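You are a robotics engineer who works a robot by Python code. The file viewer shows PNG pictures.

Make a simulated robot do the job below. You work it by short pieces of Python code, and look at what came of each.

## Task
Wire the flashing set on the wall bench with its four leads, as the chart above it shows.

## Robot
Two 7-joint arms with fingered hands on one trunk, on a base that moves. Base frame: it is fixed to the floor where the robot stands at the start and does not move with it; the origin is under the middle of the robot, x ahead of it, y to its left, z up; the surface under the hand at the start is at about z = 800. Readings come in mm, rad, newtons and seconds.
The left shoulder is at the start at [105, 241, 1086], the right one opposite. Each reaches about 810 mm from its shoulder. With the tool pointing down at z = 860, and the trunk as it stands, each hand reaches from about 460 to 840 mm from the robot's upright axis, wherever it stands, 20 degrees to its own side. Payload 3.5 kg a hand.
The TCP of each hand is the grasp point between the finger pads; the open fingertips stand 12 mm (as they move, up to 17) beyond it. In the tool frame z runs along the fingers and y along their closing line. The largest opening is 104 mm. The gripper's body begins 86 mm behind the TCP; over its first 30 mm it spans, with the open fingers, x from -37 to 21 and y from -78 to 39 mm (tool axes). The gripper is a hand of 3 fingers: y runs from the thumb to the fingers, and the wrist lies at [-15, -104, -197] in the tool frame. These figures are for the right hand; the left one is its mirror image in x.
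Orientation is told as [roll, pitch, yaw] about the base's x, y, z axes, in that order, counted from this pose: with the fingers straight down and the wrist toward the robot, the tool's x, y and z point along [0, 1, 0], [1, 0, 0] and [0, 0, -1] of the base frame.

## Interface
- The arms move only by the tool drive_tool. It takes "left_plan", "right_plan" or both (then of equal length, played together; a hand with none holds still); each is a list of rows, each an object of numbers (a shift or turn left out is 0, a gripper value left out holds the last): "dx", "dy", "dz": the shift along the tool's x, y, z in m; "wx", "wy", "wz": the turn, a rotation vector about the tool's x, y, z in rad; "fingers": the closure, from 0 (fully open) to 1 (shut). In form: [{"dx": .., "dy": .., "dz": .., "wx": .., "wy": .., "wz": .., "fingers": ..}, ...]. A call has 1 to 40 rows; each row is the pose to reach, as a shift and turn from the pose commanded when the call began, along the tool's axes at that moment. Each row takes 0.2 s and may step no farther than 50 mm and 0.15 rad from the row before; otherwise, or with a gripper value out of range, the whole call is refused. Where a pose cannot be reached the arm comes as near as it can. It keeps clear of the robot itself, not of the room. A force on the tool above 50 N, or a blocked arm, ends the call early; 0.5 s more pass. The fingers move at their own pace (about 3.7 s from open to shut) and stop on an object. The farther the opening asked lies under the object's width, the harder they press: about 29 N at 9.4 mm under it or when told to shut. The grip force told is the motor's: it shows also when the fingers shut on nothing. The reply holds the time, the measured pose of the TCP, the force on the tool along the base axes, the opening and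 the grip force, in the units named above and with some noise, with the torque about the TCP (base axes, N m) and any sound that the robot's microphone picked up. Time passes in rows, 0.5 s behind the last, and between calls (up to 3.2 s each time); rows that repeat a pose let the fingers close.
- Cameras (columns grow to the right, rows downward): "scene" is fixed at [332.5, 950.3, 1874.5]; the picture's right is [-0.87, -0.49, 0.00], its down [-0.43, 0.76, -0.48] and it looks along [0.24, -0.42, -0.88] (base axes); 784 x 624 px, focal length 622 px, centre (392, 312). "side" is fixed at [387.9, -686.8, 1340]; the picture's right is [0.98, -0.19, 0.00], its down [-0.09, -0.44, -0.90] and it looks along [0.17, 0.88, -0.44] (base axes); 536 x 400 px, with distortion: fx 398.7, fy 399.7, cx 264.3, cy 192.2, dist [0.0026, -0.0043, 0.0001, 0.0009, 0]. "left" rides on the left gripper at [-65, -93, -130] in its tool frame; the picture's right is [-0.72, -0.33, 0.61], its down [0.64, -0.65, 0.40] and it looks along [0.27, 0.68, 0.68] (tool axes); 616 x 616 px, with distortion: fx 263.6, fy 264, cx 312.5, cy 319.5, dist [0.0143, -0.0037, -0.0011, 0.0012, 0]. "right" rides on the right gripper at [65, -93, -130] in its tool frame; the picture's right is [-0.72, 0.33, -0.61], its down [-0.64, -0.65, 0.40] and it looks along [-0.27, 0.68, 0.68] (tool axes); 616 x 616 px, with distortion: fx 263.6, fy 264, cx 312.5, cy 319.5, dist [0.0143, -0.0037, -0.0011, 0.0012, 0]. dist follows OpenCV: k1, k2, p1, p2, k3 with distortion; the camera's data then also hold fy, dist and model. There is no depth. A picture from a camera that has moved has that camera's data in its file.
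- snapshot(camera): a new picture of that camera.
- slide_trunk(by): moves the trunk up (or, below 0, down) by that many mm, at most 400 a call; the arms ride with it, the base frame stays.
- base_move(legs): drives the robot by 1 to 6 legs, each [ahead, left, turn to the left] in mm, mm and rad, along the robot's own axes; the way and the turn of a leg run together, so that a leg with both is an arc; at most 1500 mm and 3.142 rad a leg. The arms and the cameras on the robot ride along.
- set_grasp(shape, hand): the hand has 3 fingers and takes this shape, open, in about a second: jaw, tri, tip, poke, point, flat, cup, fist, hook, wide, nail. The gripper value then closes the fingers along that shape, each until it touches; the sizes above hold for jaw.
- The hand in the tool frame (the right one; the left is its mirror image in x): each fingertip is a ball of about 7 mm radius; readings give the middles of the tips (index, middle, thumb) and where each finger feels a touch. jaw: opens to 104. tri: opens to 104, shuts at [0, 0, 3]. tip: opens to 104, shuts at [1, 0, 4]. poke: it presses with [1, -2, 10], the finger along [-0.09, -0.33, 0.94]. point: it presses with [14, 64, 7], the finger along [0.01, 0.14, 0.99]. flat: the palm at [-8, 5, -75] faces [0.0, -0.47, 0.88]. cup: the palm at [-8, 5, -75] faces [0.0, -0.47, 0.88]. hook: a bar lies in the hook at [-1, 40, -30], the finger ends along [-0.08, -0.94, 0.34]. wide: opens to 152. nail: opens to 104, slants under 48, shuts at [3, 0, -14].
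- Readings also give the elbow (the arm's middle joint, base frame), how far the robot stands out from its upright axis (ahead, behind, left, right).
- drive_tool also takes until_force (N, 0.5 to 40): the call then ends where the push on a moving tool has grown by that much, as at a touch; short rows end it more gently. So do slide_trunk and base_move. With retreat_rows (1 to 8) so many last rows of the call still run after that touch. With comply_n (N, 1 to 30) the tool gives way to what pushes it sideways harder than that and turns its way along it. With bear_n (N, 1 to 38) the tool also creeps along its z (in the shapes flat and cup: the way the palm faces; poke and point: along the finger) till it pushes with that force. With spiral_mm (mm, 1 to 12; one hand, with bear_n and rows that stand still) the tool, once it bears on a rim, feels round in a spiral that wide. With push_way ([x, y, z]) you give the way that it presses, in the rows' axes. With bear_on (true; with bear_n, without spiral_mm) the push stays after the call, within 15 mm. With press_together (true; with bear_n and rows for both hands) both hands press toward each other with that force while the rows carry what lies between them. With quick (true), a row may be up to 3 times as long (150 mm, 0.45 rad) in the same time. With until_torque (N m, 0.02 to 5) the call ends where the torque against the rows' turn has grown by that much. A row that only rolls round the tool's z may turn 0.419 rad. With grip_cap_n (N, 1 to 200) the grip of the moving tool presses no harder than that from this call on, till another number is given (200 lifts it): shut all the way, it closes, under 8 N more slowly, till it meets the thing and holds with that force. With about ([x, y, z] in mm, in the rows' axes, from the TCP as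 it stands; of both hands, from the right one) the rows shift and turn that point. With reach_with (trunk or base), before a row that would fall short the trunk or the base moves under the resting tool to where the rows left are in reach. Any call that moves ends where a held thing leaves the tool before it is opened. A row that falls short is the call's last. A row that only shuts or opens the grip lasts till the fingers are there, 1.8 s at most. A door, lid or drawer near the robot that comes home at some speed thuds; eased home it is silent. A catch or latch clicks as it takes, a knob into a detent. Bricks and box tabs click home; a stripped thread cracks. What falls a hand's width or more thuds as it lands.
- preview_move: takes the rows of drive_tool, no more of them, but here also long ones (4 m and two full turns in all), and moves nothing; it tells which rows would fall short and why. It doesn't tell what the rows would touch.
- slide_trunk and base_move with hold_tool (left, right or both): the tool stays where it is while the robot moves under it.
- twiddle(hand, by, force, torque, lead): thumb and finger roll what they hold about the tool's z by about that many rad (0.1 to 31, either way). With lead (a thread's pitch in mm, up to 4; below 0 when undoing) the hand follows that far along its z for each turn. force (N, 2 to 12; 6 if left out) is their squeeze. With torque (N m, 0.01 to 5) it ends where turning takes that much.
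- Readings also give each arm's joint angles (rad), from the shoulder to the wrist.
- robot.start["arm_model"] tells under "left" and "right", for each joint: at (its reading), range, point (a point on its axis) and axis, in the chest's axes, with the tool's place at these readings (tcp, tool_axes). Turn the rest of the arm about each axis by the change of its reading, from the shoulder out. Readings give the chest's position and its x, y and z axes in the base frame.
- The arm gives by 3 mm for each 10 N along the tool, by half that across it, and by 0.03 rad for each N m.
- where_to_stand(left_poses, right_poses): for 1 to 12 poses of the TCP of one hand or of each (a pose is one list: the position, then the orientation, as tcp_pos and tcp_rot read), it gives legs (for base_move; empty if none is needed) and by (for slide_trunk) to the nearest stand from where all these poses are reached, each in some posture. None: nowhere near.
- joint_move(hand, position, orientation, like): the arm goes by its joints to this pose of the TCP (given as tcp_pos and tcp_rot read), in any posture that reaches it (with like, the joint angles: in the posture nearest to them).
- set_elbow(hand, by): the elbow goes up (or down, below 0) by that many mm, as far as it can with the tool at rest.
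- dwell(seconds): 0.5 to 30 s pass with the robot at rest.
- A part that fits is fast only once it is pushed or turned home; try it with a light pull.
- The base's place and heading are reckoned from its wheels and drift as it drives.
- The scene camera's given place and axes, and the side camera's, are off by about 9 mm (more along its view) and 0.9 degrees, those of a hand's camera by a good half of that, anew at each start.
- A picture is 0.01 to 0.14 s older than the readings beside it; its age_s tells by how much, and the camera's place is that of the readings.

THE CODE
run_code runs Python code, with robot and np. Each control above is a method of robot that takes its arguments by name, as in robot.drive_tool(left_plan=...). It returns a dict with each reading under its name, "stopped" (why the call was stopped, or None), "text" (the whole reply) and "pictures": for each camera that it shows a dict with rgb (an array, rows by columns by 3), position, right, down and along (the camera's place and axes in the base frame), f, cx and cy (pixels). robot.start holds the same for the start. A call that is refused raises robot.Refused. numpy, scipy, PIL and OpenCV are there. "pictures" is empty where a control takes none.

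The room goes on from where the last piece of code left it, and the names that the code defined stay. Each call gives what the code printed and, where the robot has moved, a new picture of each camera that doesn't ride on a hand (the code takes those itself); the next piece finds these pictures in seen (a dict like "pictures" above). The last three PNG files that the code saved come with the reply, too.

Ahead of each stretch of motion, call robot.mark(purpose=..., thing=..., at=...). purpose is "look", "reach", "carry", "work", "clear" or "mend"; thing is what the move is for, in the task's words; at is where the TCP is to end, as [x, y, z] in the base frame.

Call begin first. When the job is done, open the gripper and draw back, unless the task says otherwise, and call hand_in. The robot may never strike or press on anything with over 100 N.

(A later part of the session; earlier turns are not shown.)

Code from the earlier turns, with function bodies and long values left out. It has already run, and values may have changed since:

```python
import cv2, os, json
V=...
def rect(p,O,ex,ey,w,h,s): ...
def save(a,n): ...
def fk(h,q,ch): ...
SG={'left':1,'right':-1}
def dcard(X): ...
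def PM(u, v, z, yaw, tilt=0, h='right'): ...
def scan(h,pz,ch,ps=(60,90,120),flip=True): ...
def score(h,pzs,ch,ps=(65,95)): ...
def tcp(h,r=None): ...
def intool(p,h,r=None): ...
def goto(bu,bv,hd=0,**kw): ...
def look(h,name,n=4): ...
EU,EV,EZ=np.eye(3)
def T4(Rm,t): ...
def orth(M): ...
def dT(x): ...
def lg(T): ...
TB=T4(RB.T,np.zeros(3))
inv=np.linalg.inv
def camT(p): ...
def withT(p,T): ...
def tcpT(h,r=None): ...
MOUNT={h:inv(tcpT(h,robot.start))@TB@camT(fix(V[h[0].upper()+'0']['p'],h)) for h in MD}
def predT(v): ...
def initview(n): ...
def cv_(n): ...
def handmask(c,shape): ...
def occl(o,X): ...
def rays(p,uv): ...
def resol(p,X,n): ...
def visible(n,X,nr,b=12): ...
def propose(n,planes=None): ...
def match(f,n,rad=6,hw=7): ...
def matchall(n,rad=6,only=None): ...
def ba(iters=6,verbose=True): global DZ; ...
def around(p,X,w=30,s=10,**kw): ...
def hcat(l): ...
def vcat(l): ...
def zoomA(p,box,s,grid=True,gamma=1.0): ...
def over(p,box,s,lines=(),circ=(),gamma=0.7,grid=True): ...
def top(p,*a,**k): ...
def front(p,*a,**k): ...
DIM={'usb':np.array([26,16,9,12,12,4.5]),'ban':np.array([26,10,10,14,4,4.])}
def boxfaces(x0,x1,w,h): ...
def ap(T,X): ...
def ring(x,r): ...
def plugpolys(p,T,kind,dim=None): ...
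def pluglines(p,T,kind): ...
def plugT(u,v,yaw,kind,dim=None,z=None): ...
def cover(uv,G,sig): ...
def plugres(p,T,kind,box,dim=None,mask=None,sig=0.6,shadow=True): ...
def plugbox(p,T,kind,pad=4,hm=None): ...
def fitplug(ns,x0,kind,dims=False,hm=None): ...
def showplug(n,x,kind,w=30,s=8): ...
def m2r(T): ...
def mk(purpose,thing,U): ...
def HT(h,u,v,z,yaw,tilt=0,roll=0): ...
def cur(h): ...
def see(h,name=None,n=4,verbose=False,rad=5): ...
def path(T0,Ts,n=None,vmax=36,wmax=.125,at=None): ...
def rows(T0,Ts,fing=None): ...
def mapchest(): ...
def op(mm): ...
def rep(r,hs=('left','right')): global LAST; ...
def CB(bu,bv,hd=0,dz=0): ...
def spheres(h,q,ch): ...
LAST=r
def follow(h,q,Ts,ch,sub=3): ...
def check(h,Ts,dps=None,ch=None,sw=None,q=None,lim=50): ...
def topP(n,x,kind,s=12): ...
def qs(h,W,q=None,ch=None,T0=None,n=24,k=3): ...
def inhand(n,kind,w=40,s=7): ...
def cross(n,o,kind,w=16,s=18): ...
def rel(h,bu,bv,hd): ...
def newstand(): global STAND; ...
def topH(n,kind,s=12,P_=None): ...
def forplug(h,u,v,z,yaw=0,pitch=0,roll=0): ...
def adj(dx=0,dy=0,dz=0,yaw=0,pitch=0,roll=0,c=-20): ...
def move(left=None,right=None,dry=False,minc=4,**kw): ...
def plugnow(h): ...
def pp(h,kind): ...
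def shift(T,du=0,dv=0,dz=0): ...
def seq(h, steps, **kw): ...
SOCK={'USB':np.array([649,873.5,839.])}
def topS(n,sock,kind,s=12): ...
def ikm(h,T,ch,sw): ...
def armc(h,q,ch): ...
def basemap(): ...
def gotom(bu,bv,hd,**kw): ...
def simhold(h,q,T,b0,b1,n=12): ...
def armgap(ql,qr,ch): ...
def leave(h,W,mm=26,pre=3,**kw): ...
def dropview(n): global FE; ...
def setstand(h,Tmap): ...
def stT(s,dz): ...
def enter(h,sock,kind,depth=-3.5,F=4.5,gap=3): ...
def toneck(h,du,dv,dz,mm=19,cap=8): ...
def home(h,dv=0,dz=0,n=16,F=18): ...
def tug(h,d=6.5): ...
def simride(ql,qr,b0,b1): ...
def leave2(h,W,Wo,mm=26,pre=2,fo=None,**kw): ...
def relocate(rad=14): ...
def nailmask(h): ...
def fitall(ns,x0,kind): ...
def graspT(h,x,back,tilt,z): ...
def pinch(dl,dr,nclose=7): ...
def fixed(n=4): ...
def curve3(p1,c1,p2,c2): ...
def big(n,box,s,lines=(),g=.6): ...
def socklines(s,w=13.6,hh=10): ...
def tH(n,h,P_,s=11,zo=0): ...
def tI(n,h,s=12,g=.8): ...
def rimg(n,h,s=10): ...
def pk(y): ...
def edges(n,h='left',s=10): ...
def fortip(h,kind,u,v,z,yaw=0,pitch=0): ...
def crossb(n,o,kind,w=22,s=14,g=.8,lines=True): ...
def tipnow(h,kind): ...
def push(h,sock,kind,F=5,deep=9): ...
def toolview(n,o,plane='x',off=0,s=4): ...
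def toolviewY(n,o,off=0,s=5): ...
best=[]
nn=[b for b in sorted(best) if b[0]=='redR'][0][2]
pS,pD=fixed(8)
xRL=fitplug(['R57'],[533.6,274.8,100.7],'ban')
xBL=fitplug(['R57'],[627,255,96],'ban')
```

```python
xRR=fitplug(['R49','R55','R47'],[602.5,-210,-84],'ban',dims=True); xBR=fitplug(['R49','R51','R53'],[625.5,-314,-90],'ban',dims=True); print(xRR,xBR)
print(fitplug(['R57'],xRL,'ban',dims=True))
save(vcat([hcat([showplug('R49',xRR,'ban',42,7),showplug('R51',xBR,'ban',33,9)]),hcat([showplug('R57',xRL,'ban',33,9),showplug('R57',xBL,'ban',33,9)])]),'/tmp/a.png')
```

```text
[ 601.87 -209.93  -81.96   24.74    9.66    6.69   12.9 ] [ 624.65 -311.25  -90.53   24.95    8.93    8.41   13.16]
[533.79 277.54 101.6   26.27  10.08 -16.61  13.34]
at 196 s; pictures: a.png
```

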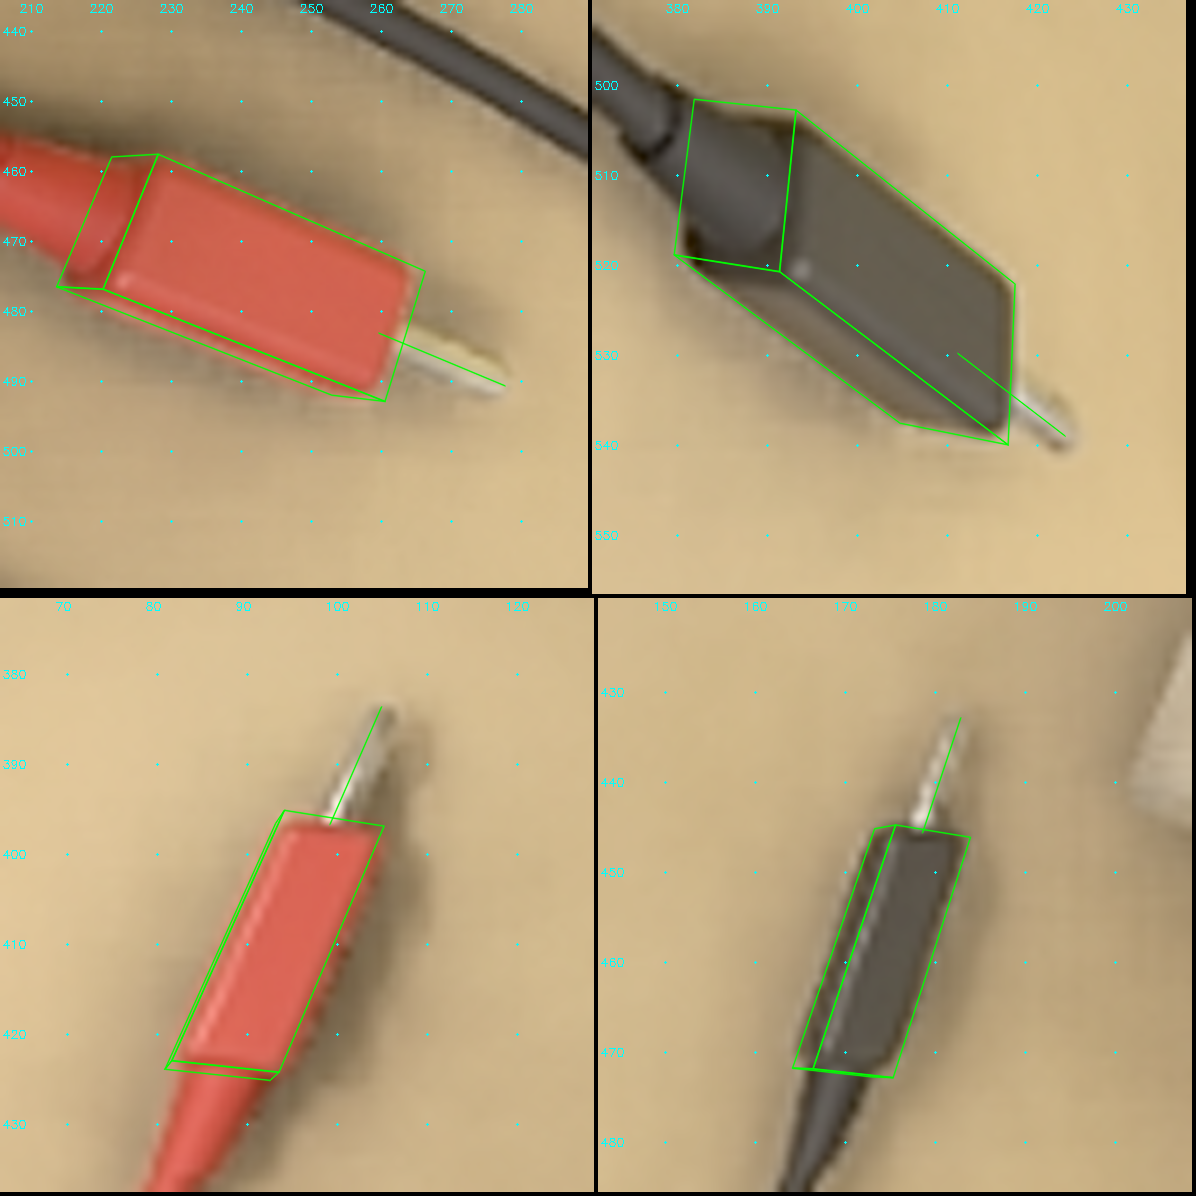

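```python
DIM['ban']=np.array([25,9,9,13.5,3.6,3.6])
xRR=fitplug(['R49','R55'],xRR[:3],'ban'); xBR=fitplug(['R49','R51','R53'],xBR[:3],'ban'); xRL=fitplug(['R57'],xRL,'ban'); xBL=fitplug(['R57'],xBL,'ban'); print(xRR,xBR,xRL,xBL)
GL=graspT('left',xRL,18.5,3,835); GR=graspT('right',xRR,20,16,835)
WR=[HT('right',622,588,850,88,-2),HT('right',626,584,892,87,-10),HT('right',658,545,968,80,-6),HT('right',640,400,995,55,2),HT('right',610,250,975,25,10)]
WL=[HT('left',660,690,985,-85,-3)]
qr=check('right',path(cur('right'),WR)); ql=check('left',path(cur('left'),WL)); b0=basemap()
def poseof(h,q,ch): p,M_,_,_=fk(h,q,ch); return TB@T4(M_,p)
for b1 in [(188,130,0),(188,80,0),(160,80,0),(188,130,-8)]:
    print(b1); ch=CB(*b1); simride(ql,qr,b0,b1); TL=poseof('left',ql,ch); TR=poseof('right',qr,ch); print('  ',TL[:3,3].round(),TR[:3,3].round())
    q1=check('left',path(TL,[HT('left',580,250,960,-45),GL,shift(GL,dz=-41)]),q=ql,ch=ch); q2=check('right',path(TR,[GR,shift(GR,dz=-41)]),q=qr,ch=ch)
    q3=check('left',path(shift(GL,dz=-41),[GL,HT('left',590,220,960,-40),HT('left',655,200,1000,-88,0)]),q=q1,ch=ch); q4=check('right',path(shift(GR,dz=-41),[GR,HT('right',630,-150,1000,80,14)]),q=q2,ch=ch)
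```

```text
[ 601.73 -209.19  -81.79] [ 624.5  -310.57  -90.35] [533.6  273.85 101.19] [627.05 254.63  97.19]
  check right sw 89 80 71 margin 0.42 err 0.0 {'card': (19, 'cam', 5), 'box': (19, 'palm', 0)} q_end [ 1.13  1.38 -1.75  2.09  0.42 -0.66  0.91]
  check left sw 79 78 78 margin 0.67 err 0.0 {'side': (31, 'elbow', 1)} q_end [ 1.39  0.45 -1.84  1.22  2.16 -0.81 -1.12]
(188, 130, 0)
  ride {'leftcard': (60, 'cam', 0.0), 'leftside': (31, 'elbow', 0.0), 'rightsup': (66, 'fing', 0.0), 'leftwall': (52, 'wrist', 1.0), 'leftsup': (54, 'thumb', 0.7)}
   [667. 207. 985.] [ 578. -226.  975.]
  check left sw 77 87 106 margin 0.14 err 0.0 {} q_end [ 0.69  0.47 -1.75  1.61 -0.03 -1.3   1.87]
  check right sw 71 74 73 margin 0.46 err 0.0 {} q_end [ 0.77  0.84 -1.73  1.49 -0.08 -0.79  1.45]
  check left sw 106 87 77 margin 0.36 err 0.0 {} q_end [ 1.45  0.51 -1.88  1.41  2.04 -0.69 -0.94]
  check right sw 73 73 66 margin 0.03 err 0.0 {} q_end [ 1.62  1.11 -2.15  1.75  2.1  -0.45 -1.31]
(188, 80, 0)
  ride {'leftcard': (60, 'cam', 0.0), 'leftside': (31, 'elbow', 0.0), 'rightsup': (66, 'fing', 0.0), 'leftwall': (52, 'wrist', 1.0), 'leftsup': (54, 'thumb', 0.6)}
   [667. 157. 985.] [ 578. -276.  975.]
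  check left sw 77 82 99 margin 0.21 err 0.0 {} q_end [ 0.68  0.61 -1.73  1.67 -0.06 -1.22  1.86]
  check right sw 72 81 81 margin 0.44 err 0.0 {} q_end [ 0.78  0.74 -1.74  1.52 -0.05 -0.91  1.45]
  check left sw 99 83 76 margin 0.29 err 0.0 {} q_end [ 1.45  0.63 -1.89  1.44  2.11 -0.73 -1.07]
  check right sw 81 78 62 margin 0.11 err 0.0 {} q_end [ 1.71  0.97 -2.28  1.81  1.96 -0.31 -1.05]
(160, 80, 0)
  ride {'leftcard': (56, 'cam', 0.6), 'leftside': (31, 'elbow', 0.0), 'rightsup': (66, 'fing', 0.0), 'leftsup': (54, 'thumb', 0.6)}
   [639. 157. 985.] [ 550. -276.  975.]
  check left sw 77 81 96 margin 0.20 err 0.0 {} q_end [ 0.73  0.58 -1.73  1.59 -0.   -1.17  1.84]
  check right sw 72 81 81 margin 0.45 err 0.0 {} q_end [ 0.81  0.69 -1.72  1.42  0.01 -0.85  1.4 ]
  check left sw 96 81 78 margin 0.30 err 0.0 {} q_end [ 1.42  0.56 -1.82  1.27  2.15 -0.81 -1.15]
  check right sw 81 79 63 margin 0.09 err 0.1 {} q_end [ 1.65  0.92 -2.2   1.69  2.09 -0.37 -1.18]
(188, 130, -8)
  ride {'leftcard': (60, 'cam', 0.0), 'leftside': (31, 'elbow', 0.0), 'rightsup': (66, 'fing', 0.0), 'leftwall': (30, 'wrist', 1.0), 'leftsup': (54, 'thumb', 0.6)}
   [673. 140. 985.] [ 525. -277.  975.]
  check left sw 77 85 104 margin 0.19 err 0.0 {'wall': (38, 'wrist', 0)} q_end [ 0.65  0.58 -1.73  1.7  -0.05 -1.36  1.98]
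  check right sw 72 81 81 margin 0.46 err 0.0 {} q_end [ 0.82  0.68 -1.72  1.37  0.   -0.73  1.29]
  check left sw 104 86 72 margin 0.32 err 0.0 {} q_end [ 1.51  0.72 -1.97  1.59  2.01 -0.58 -0.85]
  check right sw 81 77 71 margin 0.08 err 0.0 {} q_end [ 1.5   0.91 -1.97  1.6   2.09 -0.55 -1.33]
at 196 s; pictures: none, as the robot has not moved
```

```python
for bv,hd in [(380,0),(420,0),(460,0),(380,-8),(420,-8),(460,-8),(500,-8),(420,-15),(460,-15),(500,-15)]:
    ch=CB(188,bv,hd); out=[]
    for h,v,tl,sws in (('left',479.5,3,(65,80)),('left',529.5,4,(65,80)),('right',390,16,(85,)),('right',295,16,(85,))):
        for sw in sws:
            a=armc(h,ikm(h,HT(h,612,v,826,-90*SG[h],tl),ch,sw),ch); out.append(None if a is None else (a[0],a[2]))
    print(bv,hd,out)
```

```text
380 0 [(7, 0.38), (-4, 0.73), (1, 0.39), (-9, 0.78), (136, 0.64), (225, 0.78)]
420 0 [(10, 0.38), (-1, 0.68), (4, 0.4), (-6, 0.75), (134, 0.69), (224, 0.86)]
460 0 [(12, 0.36), (1, 0.63), (7, 0.4), (-3, 0.69), (133, 0.75), (224, 0.96)]
380 -8 [(14, 0.5), (0, 0.82), (6, 0.53), (-7, 0.92), (132, 0.47), (224, 0.71)]
420 -8 [(18, 0.45), (5, 0.75), (11, 0.52), (-2, 0.84), (131, 0.58), (224, 0.77)]
460 -8 [(21, 0.41), (10, 0.69), (15, 0.46), (2, 0.76), (131, 0.69), (224, 0.84)]
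500 -8 [(22, 0.38), (13, 0.64), (18, 0.42), (7, 0.7), (131, 0.75), (225, 0.83)]
420 -15 [(24, 0.5), (11, 0.84), (16, 0.6), (1, 0.98), (131, 0.41), (224, 0.64)]
460 -15 [(28, 0.45), (17, 0.76), (21, 0.52), (7, 0.86), (131, 0.51), (225, 0.72)]
500 -15 [(30, 0.41), (21, 0.69), (25, 0.46), (13, 0.77), (131, 0.61), (225, 0.7)]
at 196 s; pictures: none, as the robot has not moved
```

```python
GL=graspT('left',xRL,18.5,2,835); GR=graspT('right',xRR,20,16,835)
WR=[HT('right',622,588,850,88,-2),HT('right',626,584,892,87,-10),HT('right',658,545,968,80,-6),HT('right',645,420,990,58,2),HT('right',620,300,975,30,10)]
WL=[HT('left',650,700,975,-84,-3)]
qr=check('right',path(cur('right'),WR)); ql=check('left',path(cur('left'),WL)); b0=basemap()
b2=(188,500,-16); ch2=CB(*b2)
for b1 in [(188,80,5),(188,50,5),(188,70,0)]:
    print(b1); ch=CB(*b1); simride(ql,qr,b0,b1); TL=poseof('left',ql,ch); TR=poseof('right',qr,ch); print('  ',TL[:3,3].round(),TR[:3,3].round())
    q1=check('left',path(TL,[HT('left',570,240,930,-30),GL,shift(GL,dz=-41)]),q=ql,ch=ch); q2=check('right',path(TR,[GR,shift(GR,dz=-41)]),q=qr,ch=ch)
    q3=check('left',path(shift(GL,dz=-41),[GL,HT('left',570,220,930,-25),HT('left',625,195,990,-68,0)]),q=q1,ch=ch); q4=check('right',path(shift(GR,dz=-41),[GR,HT('right',665,-140,990,70,12)]),q=q2,ch=ch)
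    simride(q3,q4,b1,b2); TL=poseof('left',q3,ch2); TR=poseof('right',q4,ch2); print('  ',TL[:3,3].round(),TR[:3,3].round())
    check('left',path(TL,[HT('left',622,478,890,-90,-6),HT('left',614,479,826,-90,2)]),q=q3,ch=ch2); check('right',path(TR,[HT('right',614,390,826,90,16)]),q=q4,ch=ch2)
```

```text
check right sw 89 80 76 margin 0.42 err 0.0 {'card': (19, 'cam', 5), 'box': (19, 'palm', 0)} q_end [ 1.12  1.26 -1.72  2.09  0.43 -0.73  0.87]
  check left sw 79 77 77 margin 0.68 err 0.0 {'card': (46, 'cam', 1), 'side': (19, 'elbow', 1)} q_end [ 1.38  0.5  -1.85  1.28  2.15 -0.77 -1.11]
(188, 80, 5)
  ride {'leftcard': (45, 'cam', 0.0), 'leftside': (19, 'elbow', 0.0), 'rightsup': (65, 'fing', 0.0), 'leftsup': (44, 'thumb', 0.7)}
   [649. 209. 975.] [ 618. -191.  975.]
  check left sw 77 87 102 margin 0.18 err 0.0 {'sup': (48, 'thumb', 0)} q_end [ 0.68  0.55 -1.7   1.61 -0.06 -1.16  1.78]
  check right sw 76 79 77 margin 0.44 err 0.0 {} q_end [ 0.72  0.83 -1.71  1.58 -0.09 -0.94  1.52]
  check left sw 102 89 67 margin 0.37 err 0.0 {} q_end [ 1.57  0.56 -2.11  1.65  1.73 -0.39 -0.35]
  check right sw 78 77 61 margin 0.28 err 0.0 {} q_end [ 1.69  1.01 -2.29  1.79  1.61 -0.26 -0.53]
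  ride {'leftsup': (61, 'thumb', 0.5), 'leftcard': (47, 'cam', 0.7)}
   [637. 451. 990.] [554. 124. 990.]
  check left sw 69 74 69 margin 0.50 err 0.0 {'card': (11, 'cam', 2), 'sup': (25, 'fing', 3), 'box': (19, 'palm', 6)} q_end [ 1.14  0.48 -2.07  1.31  1.82 -0.2  -0.76]
  check right sw 60 68 90 margin 0.28 err 0.0 {'sup': (28, 'palm', 11), 'box': (45, 'fing', 11)} q_end [ 0.99  0.19 -1.78  0.96  1.97 -0.5  -1.6 ]
(188, 50, 5)
  ride {'leftcard': (45, 'cam', 0.0), 'leftside': (19, 'elbow', 0.0), 'rightsup': (65, 'fing', 0.0), 'leftsup': (44, 'thumb', 0.7)}
   [649. 179. 975.] [ 618. -221.  975.]
  check left sw 77 83 97 margin 0.12 err 0.0 {} q_end [ 0.68  0.62 -1.7   1.64 -0.06 -1.11  1.78]
  check right sw 77 83 83 margin 0.43 err 0.0 {} q_end [ 0.72  0.76 -1.71  1.58 -0.07 -1.01  1.51]
  check left sw 97 85 67 margin 0.30 err 0.0 {} q_end [ 1.57  0.64 -2.11  1.65  1.84 -0.4  -0.51]
  check right sw 83 81 63 margin 0.32 err 0.0 {} q_end [ 1.66  0.94 -2.24  1.81  1.36 -0.28 -0.24]
  ride {'leftsup': (60, 'thumb', 0.5), 'leftcard': (48, 'cam', 0.6)}
   [648. 479. 990.] [565. 152. 990.]
  check left sw 68 73 67 margin 0.46 err 0.0 {'card': (12, 'cam', 2), 'sup': (25, 'fing', 3), 'box': (19, 'palm', 6)} q_end [ 1.16  0.47 -2.1   1.31  1.87 -0.18 -0.78]
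  check right sw 62 64 90 margin 0.26 err 0.0 {'sup': (28, 'palm', 10), 'box': (45, 'fing', 10)} q_end [ 0.99  0.19 -1.78  0.96  1.98 -0.5  -1.6 ]
(188, 70, 0)
  ride {'leftcard': (45, 'cam', 0.0), 'leftside': (19, 'elbow', 0.0), 'rightsup': (65, 'fing', 0.0), 'leftsup': (44, 'thumb', 0.6), 'leftwall': (63, 'wrist', 1.0)}
   [658. 158. 975.] [ 593. -238.  975.]
  check left sw 76 85 98 margin 0.13 err 0.0 {} q_end [ 0.65  0.65 -1.69  1.68 -0.09 -1.18  1.85]
  check right sw 77 85 84 margin 0.44 err 0.0 {} q_end [ 0.75  0.72 -1.7   1.52 -0.05 -0.93  1.42]
  check left sw 98 87 64 margin 0.36 err 0.0 {} q_end [ 1.62  0.7  -2.18  1.75  1.64 -0.34 -0.26]
  check right sw 84 82 59 margin 0.24 err 0.0 {} q_end [ 1.69  0.83 -2.29  1.71  1.75 -0.24 -0.61]
  ride {'leftsup': (61, 'thumb', 0.6), 'leftcard': (44, 'cam', 0.6)}
   [643. 500. 990.] [589. 167. 990.]
  check left sw 67 74 68 margin 0.45 err 0.0 {'card': (11, 'cam', 2), 'sup': (25, 'fing', 3), 'box': (19, 'palm', 6)} q_end [ 1.15  0.48 -2.08  1.31  1.83 -0.2  -0.76]
  check right sw 59 71 89 margin 0.28 err 0.0 {'sup': (28, 'palm', 9), 'box': (45, 'fing', 9)} q_end [ 1.    0.18 -1.79  0.96  1.99 -0.49 -1.6 ]
at 196 s; pictures: none, as the robot has not moved
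```

```python
WL=[HT('left',659,690,975,-84,-3)]
ch=mapchest(); ql=check('left',path(cur('left'),WL)); n_=len(path(cur('right'),WR))
print([armgap(a[0],b[0],ch)[0] for a,b in zip(follow('left',LAST['left_joint angles'],path(cur('left'),WL,n_+2)[2:],ch),follow('right',LAST['right_joint angles'],path(cur('right'),WR),ch))])
mk('clear','yellow lead plug in fixture DATA',[620,300,975])
r=leave2('right',WR,WL,mm=17,pre=2)
nl=see('left')
save(V[nl]['p']['rgb'],'/tmp/a.png')
simride(LAST['left_joint angles'],LAST['right_joint angles'],basemap(),(188,88,5))
```

```text
check left sw 79 78 78 margin 0.68 err 0.0 {'side': (32, 'elbow', 1)} q_end [ 1.37  0.45 -1.84  1.22  2.16 -0.79 -1.12]
[86, 80, 72, 61, 50, 42, 42, 41, 53, 75, 106, 140, 171, 197, 220, 242, 260, 276, 289, 299]
t 201.1 stopped: None | base [180.23 580.68] 5.5 chest [ 202.  572. 1360.] []
  left [658.  689.4 973.9] rpy [ -3.2  -0.  -84.2] F [ 0.2 -0.2 -0.3] M [-0.   -0.01  0.02] w 22.0 g 0.1 tips [-2.1, 17.7, -13.5] [-3.0, -19.7, -14.8]
     q [ 1.37  0.45 -1.83  1.22  2.15 -0.8  -1.11] m0.72 sw 79 elb [ 464.  942. 1285.] {'card': (51, 'cam'), 'side': (33, 'elbow')}
  right [618.3 301.8 974.8] rpy [-10.1   0.1  29.9] F [0.5 0.2 0. ] M [0.   0.01 0.03] w 17.3 g 0.2 tips [3.2, 16.0, -12.9] [2.5, -16.8, -15.2]
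     q [ 1.1   1.26 -1.7   2.1   0.43 -0.74  0.87] m0.41 sw 77 elb [ 370.   65. 1299.] {}
L85 matched 26 new 2 kin [-0.5  0.4 -0.8 -1.5  0.1  0.7] tcp [658.45 690.36 974.57] [ -3.1   0.  -84.1]
  ride {'leftcard': (51, 'cam', 0.0), 'leftside': (33, 'elbow', 0.0), 'rightsup': (65, 'fing', 0.0), 'leftsup': (43, 'thumb', 0.7)}
at 201 s; pictures: scene, side, a.png
```

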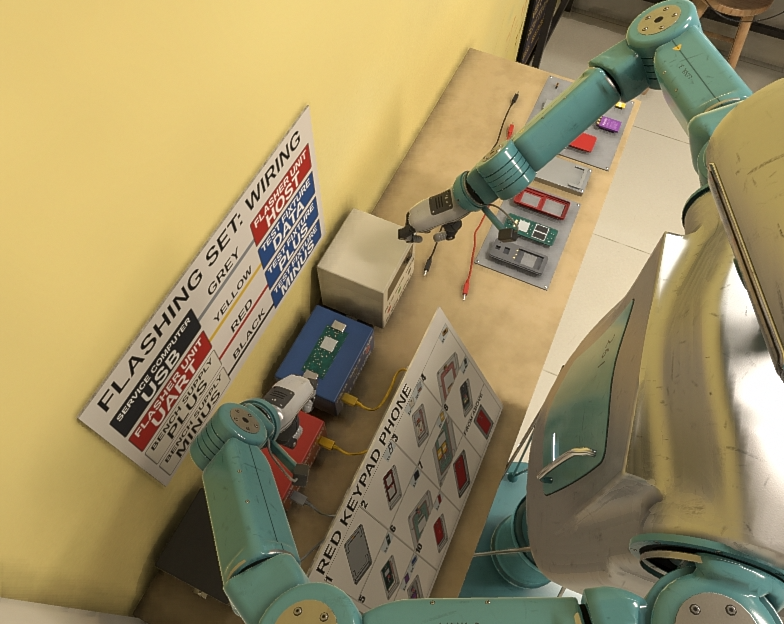

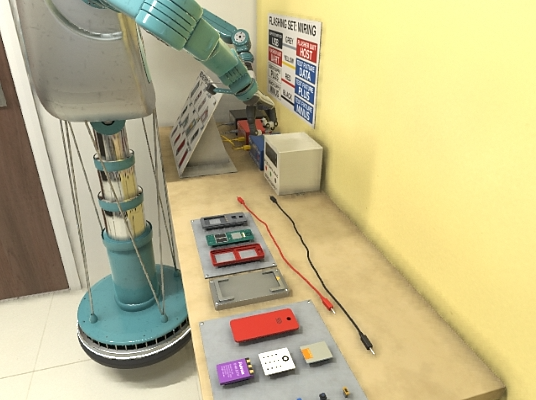

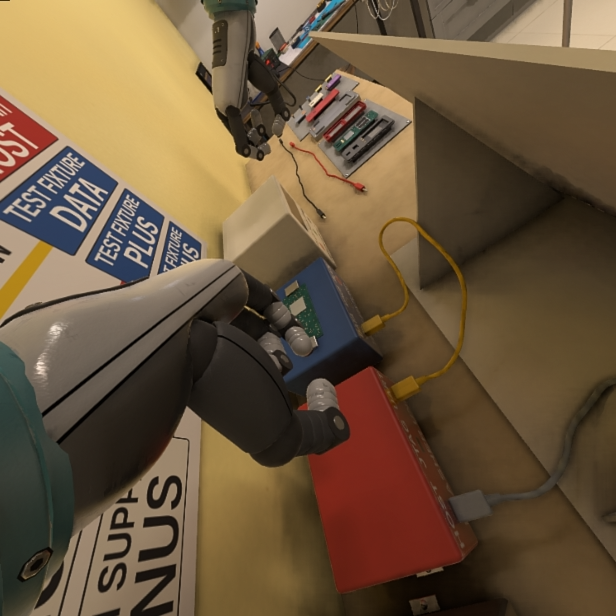

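```python
nr=see('right',n=8); NSUP=nr
save(front(cv_(nr),420,260,u=649.9,z1=870,z0=820,s=7,gamma=.9,st=10),'/tmp/b.png')
mk('reach','red lead',GL[:3,3]-[0,0,40])
r=gotom(188,88,5); relocate(); print(basemap())
nl=see('left'); nr=see('right'); print(basemap())
save(hcat([V[nl]['p']['rgb'],V[nr]['p']['rgb']]),'/tmp/a.png')
```

```text
R86 matched 142 new 7 kin [ 0.6  1.1 -1.   0.7 -1.  -2.5] tcp [617.44 300.22 975.58] [-10.2   0.2  30.1]
t 204.0 stopped: None | base [191.06  91.69] 6.5 chest [ 207.   84. 1361.] []
  left [661.2 205.6 974.5] rpy [ -3.2   0.1 -83.7] F [-0.7 -0.7  0. ] M [-0.   -0.02  0.02] w 22.0 g 0.0 tips [-2.1, 17.7, -13.5] [-3.0, -19.7, -14.8]
     q [ 1.37  0.45 -1.83  1.22  2.15 -0.8  -1.11] m0.72 sw 79 elb [ 466.  457. 1285.] {'sup': (49, 'thumb')}
  right [ 623.  -182.9  975.3] rpy [-10.1   0.2  30.4] F [0.2 0.4 0. ] M [ 0.02 -0.03  0.  ] w 17.3 g 0.1 tips [3.2, 16.0, -12.9] [2.5, -16.8, -15.2]
     q [ 1.1   1.26 -1.7   2.1   0.43 -0.74  0.87] m0.41 sw 77 elb [ 378. -421. 1300.] {}
relocate 18 18 [  1.03  -7.4  -10.66] [  1.43  -3.54 -13.74]
[193.73  85.52   5.76]
L87 matched 18 new 0 kin [-0.1 -0.1 -0.1 -0.4  0.3  0.2] tcp [661.96 207.46 974.65] [ -3.2   0.1 -84.1]
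R88 matched 0 new 0 kin [ 0. -0.  0.  0.  0. -0.] tcp [ 621.55 -180.92  975.28] [-10.1   0.2  30. ]
[193.12  86.69   5.61]
at 204 s; pictures: scene, side, b.png, a.png
```

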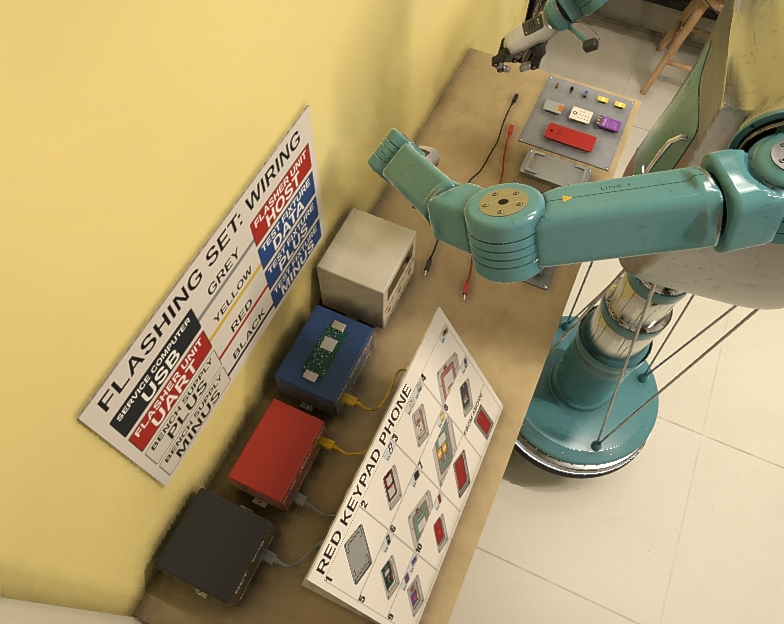

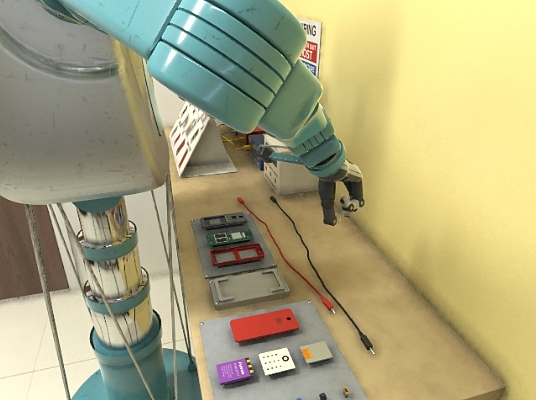

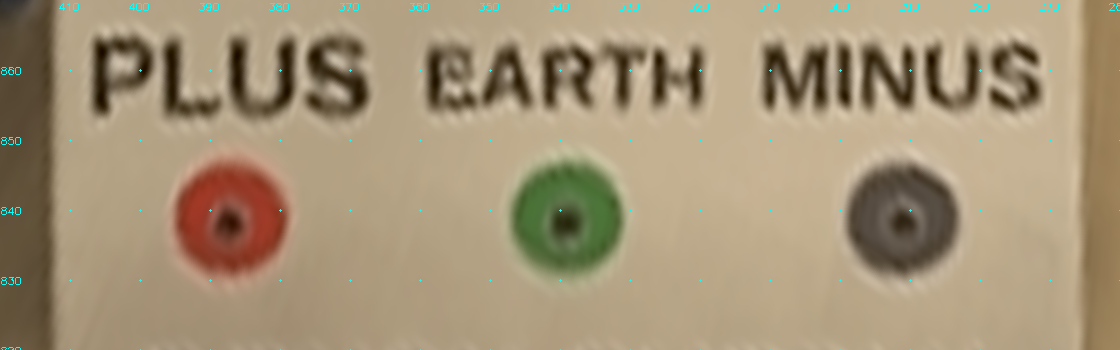

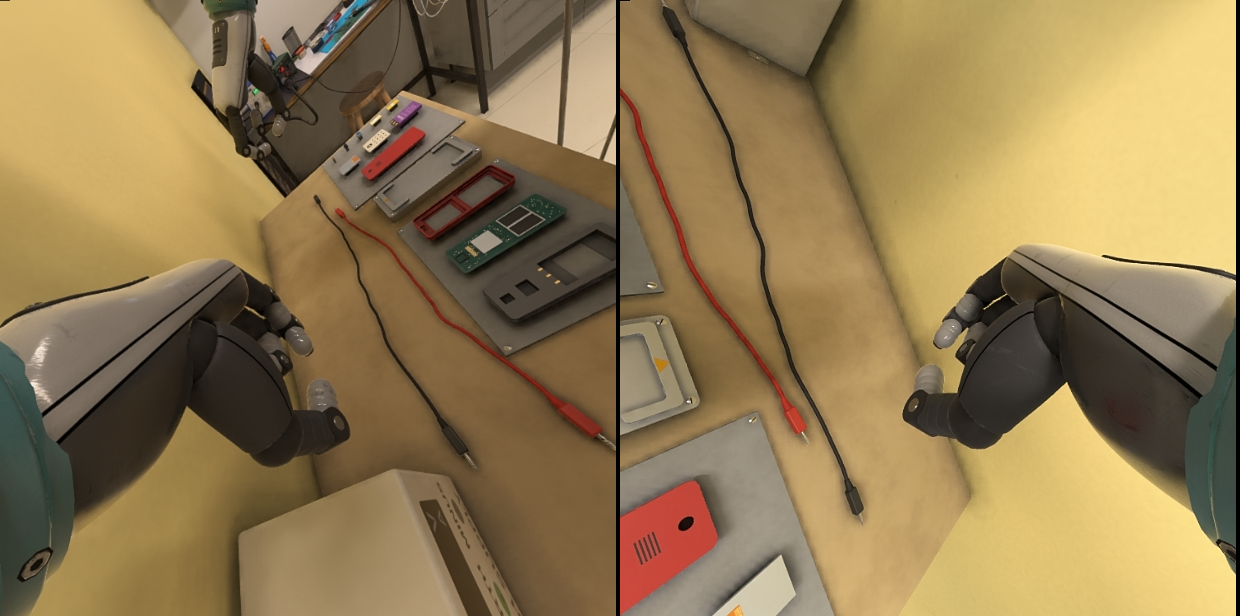

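```python
SOCK['SPLUS']=np.array([649.9,387.3,838.3]); SOCK['SMINUS']=np.array([649.9,291.0,838.4])
xr=fitplug([nr],xRR,'ban'); print(xr,xRR,fitplug([nr],xBR,'ban'),xBR,fitplug([nl],xBL,'ban'),xBL)
GL=graspT('left',xRL,18.5,2,825); GR=graspT('right',xr,20,16,825)
WL=[HT('left',580,232,925,-30),GL]
move(left=WL,right=[GR],dry=True)
r=move(left=WL,right=[GR],fl=op(18),fr=op(17),hold=1)
nl=see('left',n=8); nr=see('right',n=8)
xl=fitplug([nl],xRL,'ban',hm=nailmask('left')); xr2=fitplug([nr],xr,'ban',hm=nailmask('right')); print(xl,xr2)
save(vcat([hcat([showplug(nl,xl,'ban',42,7),showplug(nr,xr2,'ban',42,7)]),hcat([topP(nl,xl,'ban',10),topP(nr,xr2,'ban',10)])]),'/tmp/a.png')
```

```text
[ 600.93 -208.7   -81.88] [ 601.73 -209.19  -81.79] [ 624.22 -312.11  -90.33] [ 624.5  -310.57  -90.35] [626.86 253.94  97.18] [627.05 254.63  97.19]
  check left sw 77 87 105 margin 0.27 err 0.0 {'sup': (46, 'thumb', 1)} q_end [ 0.7   0.58 -1.68  1.75 -0.03 -1.26  1.74]
  check right sw 76 76 78 margin 0.42 err 0.0 {} q_end [ 0.72  0.92 -1.67  1.73 -0.06 -1.    1.46]
18 rows every row is in reach
t 208.8 stopped: None | base [190.7   96.25] 6.0 chest [ 206.   89. 1362.] []
  left [539.5 257.5 826.7] rpy [ 1.7 -0.1 11.1] F [-0.6 -0.1 -0.2] M [ 0.01 -0.    0.01] w 19.5 g 0.1 tips [-3.6, 17.7, -14.2] [-2.6, -16.7, -15.0]
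     q [ 0.69  0.58 -1.67  1.75 -0.04 -1.26  1.73] m0.75 sw 106 elb [ 352.  485. 1147.] {'sup': (59, 'fing')}
  right [ 600.1 -194.8  825.5] rpy [-15.7  -0.1   8.3] F [-0.5  0.4 -0.1] M [0.02 0.03 0.02] w 17.3 g 0.1 tips [3.2, 16.0, -12.9] [2.5, -16.8, -15.2]
     q [ 0.72  0.93 -1.66  1.73 -0.07 -0.99  1.46] m0.78 sw 78 elb [ 393. -360. 1201.] {}
L89 matched 14 new 0 kin [ 0.1  0.8  0.2 -0.8  0.  -0.3] tcp [538.21 258.27 826.09] [ 1.8 -0.1 11.2]
R90 matched 0 new 0 kin [ 0. -0.  0.  0.  0.  0.] tcp [ 600.12 -194.34  825.45] [-15.7  -0.1   8.4]
[532.5  272.02 103.62] [ 600.33 -208.33  -82.18]
at 209 s; pictures: scene, side, a.png
```

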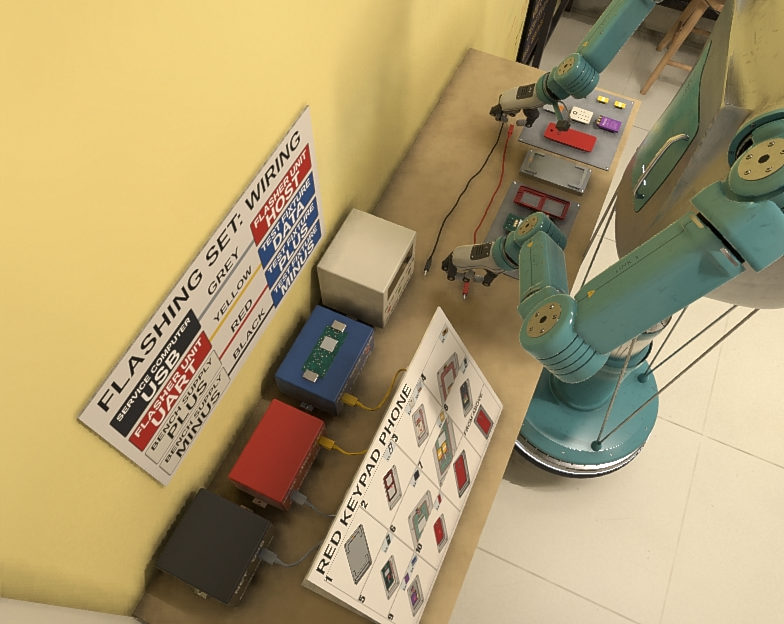

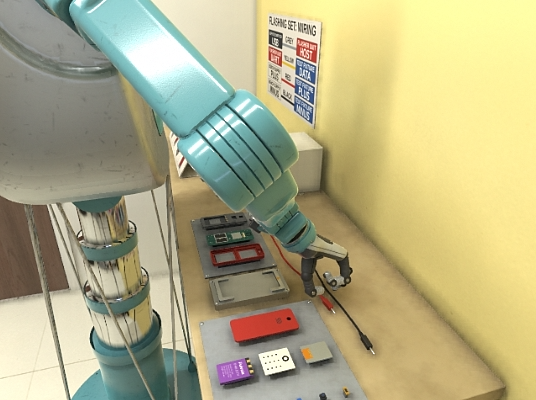

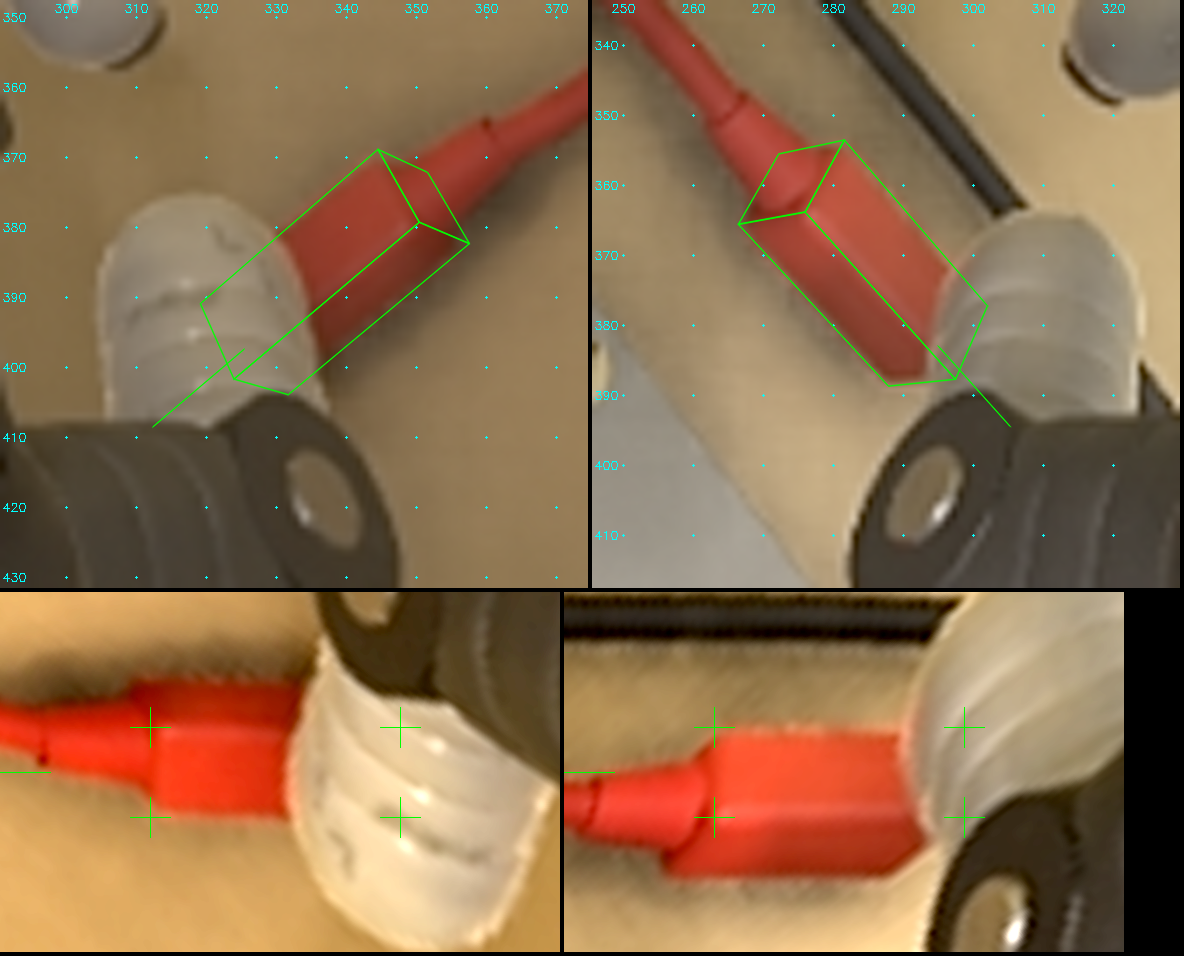

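```python
xl=np.array([533.3,272.3,101.5]); xr=xr2
GL=graspT('left',xl,18.5,2,797); GR=graspT('right',xr,19.5,16,798)
r=move(left=[shift(GL,du=-.7)],right=[shift(GR,du=-1.2)],n=4,hold=1)
nl=see('left',n=8); nr=see('right',n=8)
xl=fitplug([nl],xl,'ban',hm=nailmask('left')); xr=fitplug([nr],xr,'ban',hm=nailmask('right')); print(xl,xr)
for h,x in(('left',xl),('right',xr)): print(h,'shoulder in tool',ap(inv(cur(h)),plugT(*x,'ban')[:3,3]))
save(vcat([hcat([showplug(nl,xl,'ban',42,7),showplug(nr,xr,'ban',42,7)]),hcat([topP(nl,xl,'ban',10),topP(nr,xr,'ban',10)])]),'/tmp/a.png')
```

```text
t 210.4 stopped: None | base [190.7   96.25] 6.0 chest [ 205.   89. 1362.] []
  left [535.1 259.6 796.7] rpy [ 2.3  0.1 11.2] F [0.2 0.2 0.1] M [-0.01 -0.01 -0.01] w 19.5 g 0.1 tips [-3.6, 17.7, -14.2] [-2.6, -16.7, -15.0]
     q [ 0.65  0.53 -1.67  1.63 -0.07 -1.19  1.75] m0.81 sw 107 elb [ 346.  473. 1135.] {}
  right [ 598.7 -194.7  799.2] rpy [-16.3   0.2   7.5] F [ 0.1 -0.  -0.6] M [-0.03 -0.03  0.  ] w 17.2 g 0.0 tips [3.2, 16.0, -12.9] [2.5, -16.8, -15.2]
     q [ 0.67  0.86 -1.65  1.62 -0.1  -0.96  1.49] m0.90 sw 79 elb [ 394. -346. 1185.] {}
L91 matched 15 new 1 kin [ 0.5 -0.4  0.4  0.2  0.5 -0.3] tcp [535.93 258.89 796.18] [ 2.3  0.1 11.2]
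R92 matched 0 new 0 kin [ 0. -0.  0.  0.  0.  0.] tcp [ 599.23 -194.88  799.18] [-16.3   0.2   7.5]
[532.75 272.34 101.48] [ 599.17 -209.18  -88.53]
left shoulder in tool [14.14 -0.51 -7.76]
right shoulder in tool [-15.09  -1.93  -1.13]
at 210 s; pictures: scene, side, a.png
```

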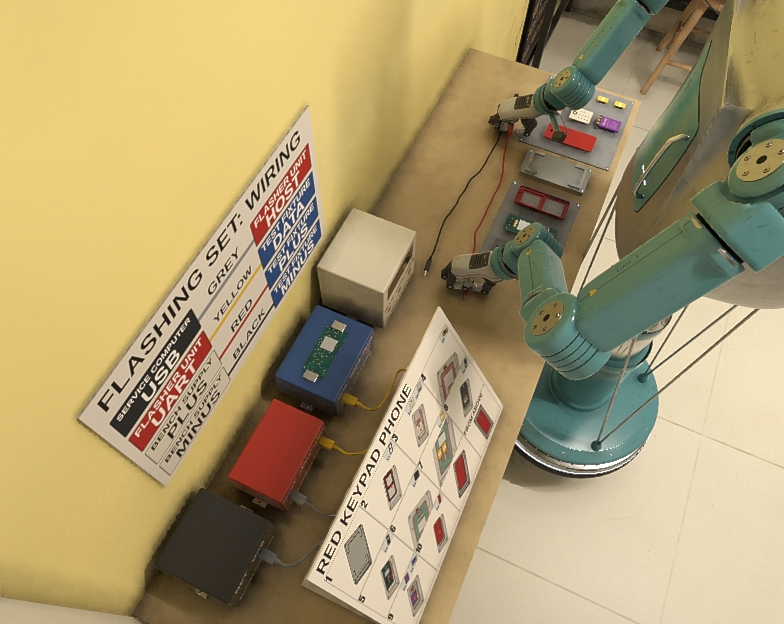

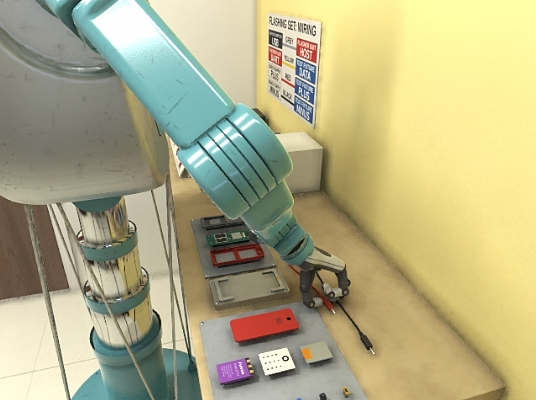

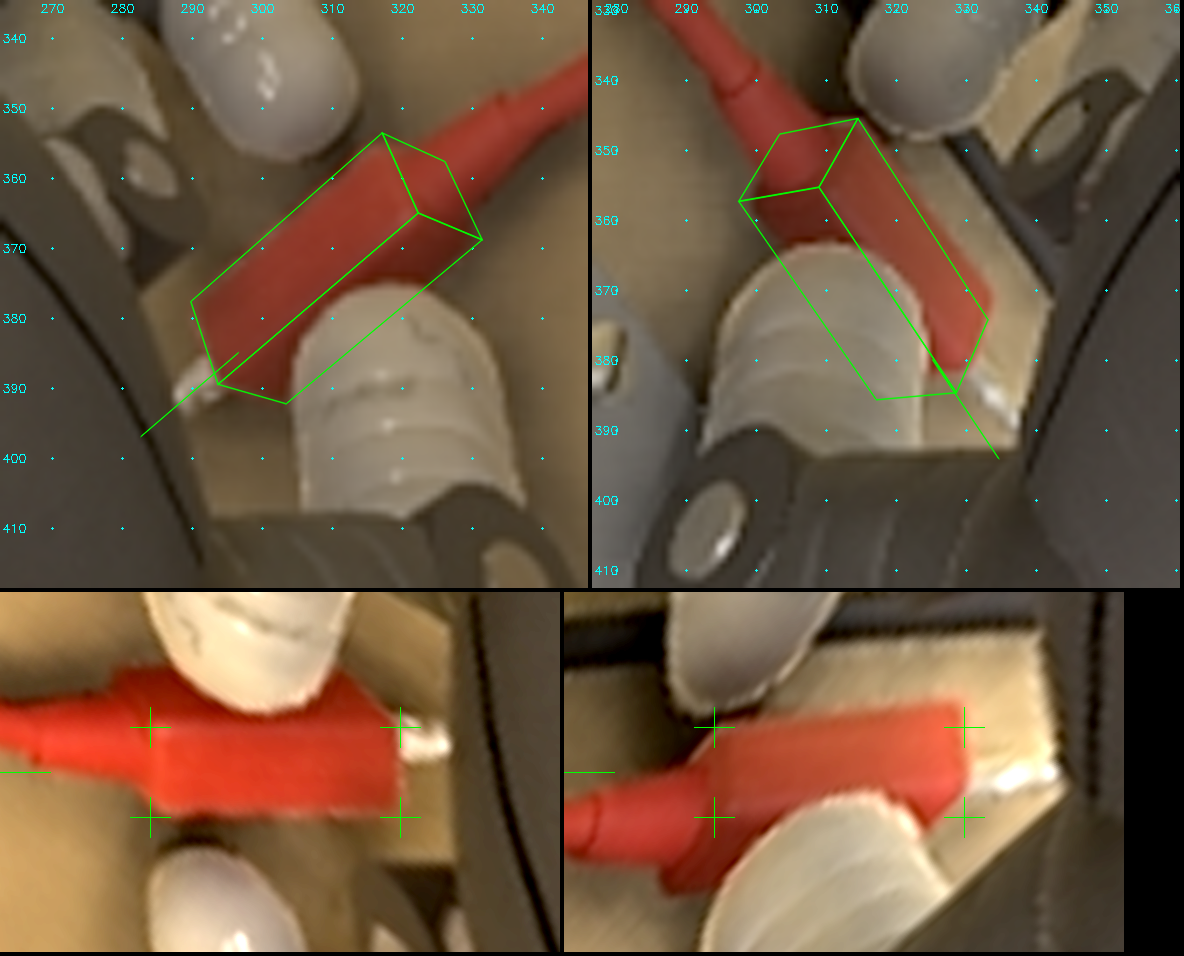

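```python
xr=np.array([602.0,-208.8,-82.0])
def pinch2(dl,dr,sl=0,sr=0,nclose=6):
    pl={}
    for h,d,s in(('left',dl,sl),('right',dr,sr)):
        T0=cur(h); y=T0[:3,1]; f=lambda dz,k:rows(T0,[shift(T0,y[0]*s*k,y[1]*s*k,-dz)])[0]
        pl[h+'_plan']=[f(d/2,0),f(d,0),f(d,0),f(d,0)]+[dict(f(d,min(1,(i+1)/2)),fingers=1.0) for i in range(nclose)]
    r=robot.drive_tool(**pl,grip_cap_n=7,bear_n=3); rep(r); return r
r=pinch2(2.6,4.3,1.3,2.0)
nl=see('left',n=12); nr=see('right',n=12)
save(vcat([hcat([showplug(nl,xl,'ban',42,7),showplug(nr,xr,'ban',42,7)]),hcat([topP(nl,xl,'ban',10),topP(nr,xr,'ban',10)])]),'/tmp/a.png')
```

```text
t 212.9 stopped: None | base [190.7   96.25] 6.0 chest [ 205.   89. 1362.] ['left_mean force: [0.82, 0.5, 3.16]', 'left_touch: [[-3.1, 7.1, -10.2], -, [-1.9, -5.7, -12.9]]', 'right_mean force: [1.16, -0.08, 2.87]', 'right_touch: [[0.7, 4.1, -12.5], -, [1.6, -5.4, -14.0]]']
  left [538.  259.5 793.4] rpy [ 2.2 -0.1 11.2] F [ 0.9 -0.7  4.1] M [ 0.01 -0.02  0.  ] w 7.4 g 6.7 tips [-4.0, 9.8, -13.6] [-3.1, -12.7, -16.2]
     q [ 0.64  0.53 -1.67  1.61 -0.08 -1.18  1.75] m0.83 sw 107 elb [ 345.  471. 1134.] {}
  right [ 602.5 -194.1  795.7] rpy [-16.2  -0.1   7.6] F [ 1.  -0.2  3.4] M [ 0.02 -0.02 -0.02] w 6.8 g 7.2 tips [4.5, 9.0, -14.1] [2.7, -11.5, -16.6]
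     q [ 0.67  0.85 -1.64  1.6  -0.11 -0.95  1.49] m0.91 sw 79 elb [ 394. -345. 1183.] {}
L93 matched 16 new 0 kin [ 0.1 -0.2  0.1 -0.4  0.4 -0.2] tcp [538.21 259.38 793.22] [ 2.2 -0.1 11.3]
R94 matched 0 new 0 kin [ 0. -0.  0. -0.  0.  0.] tcp [ 602.71 -194.07  795.69] [-16.2  -0.1   7.6]
at 213 s; pictures: scene, side, a.png
```

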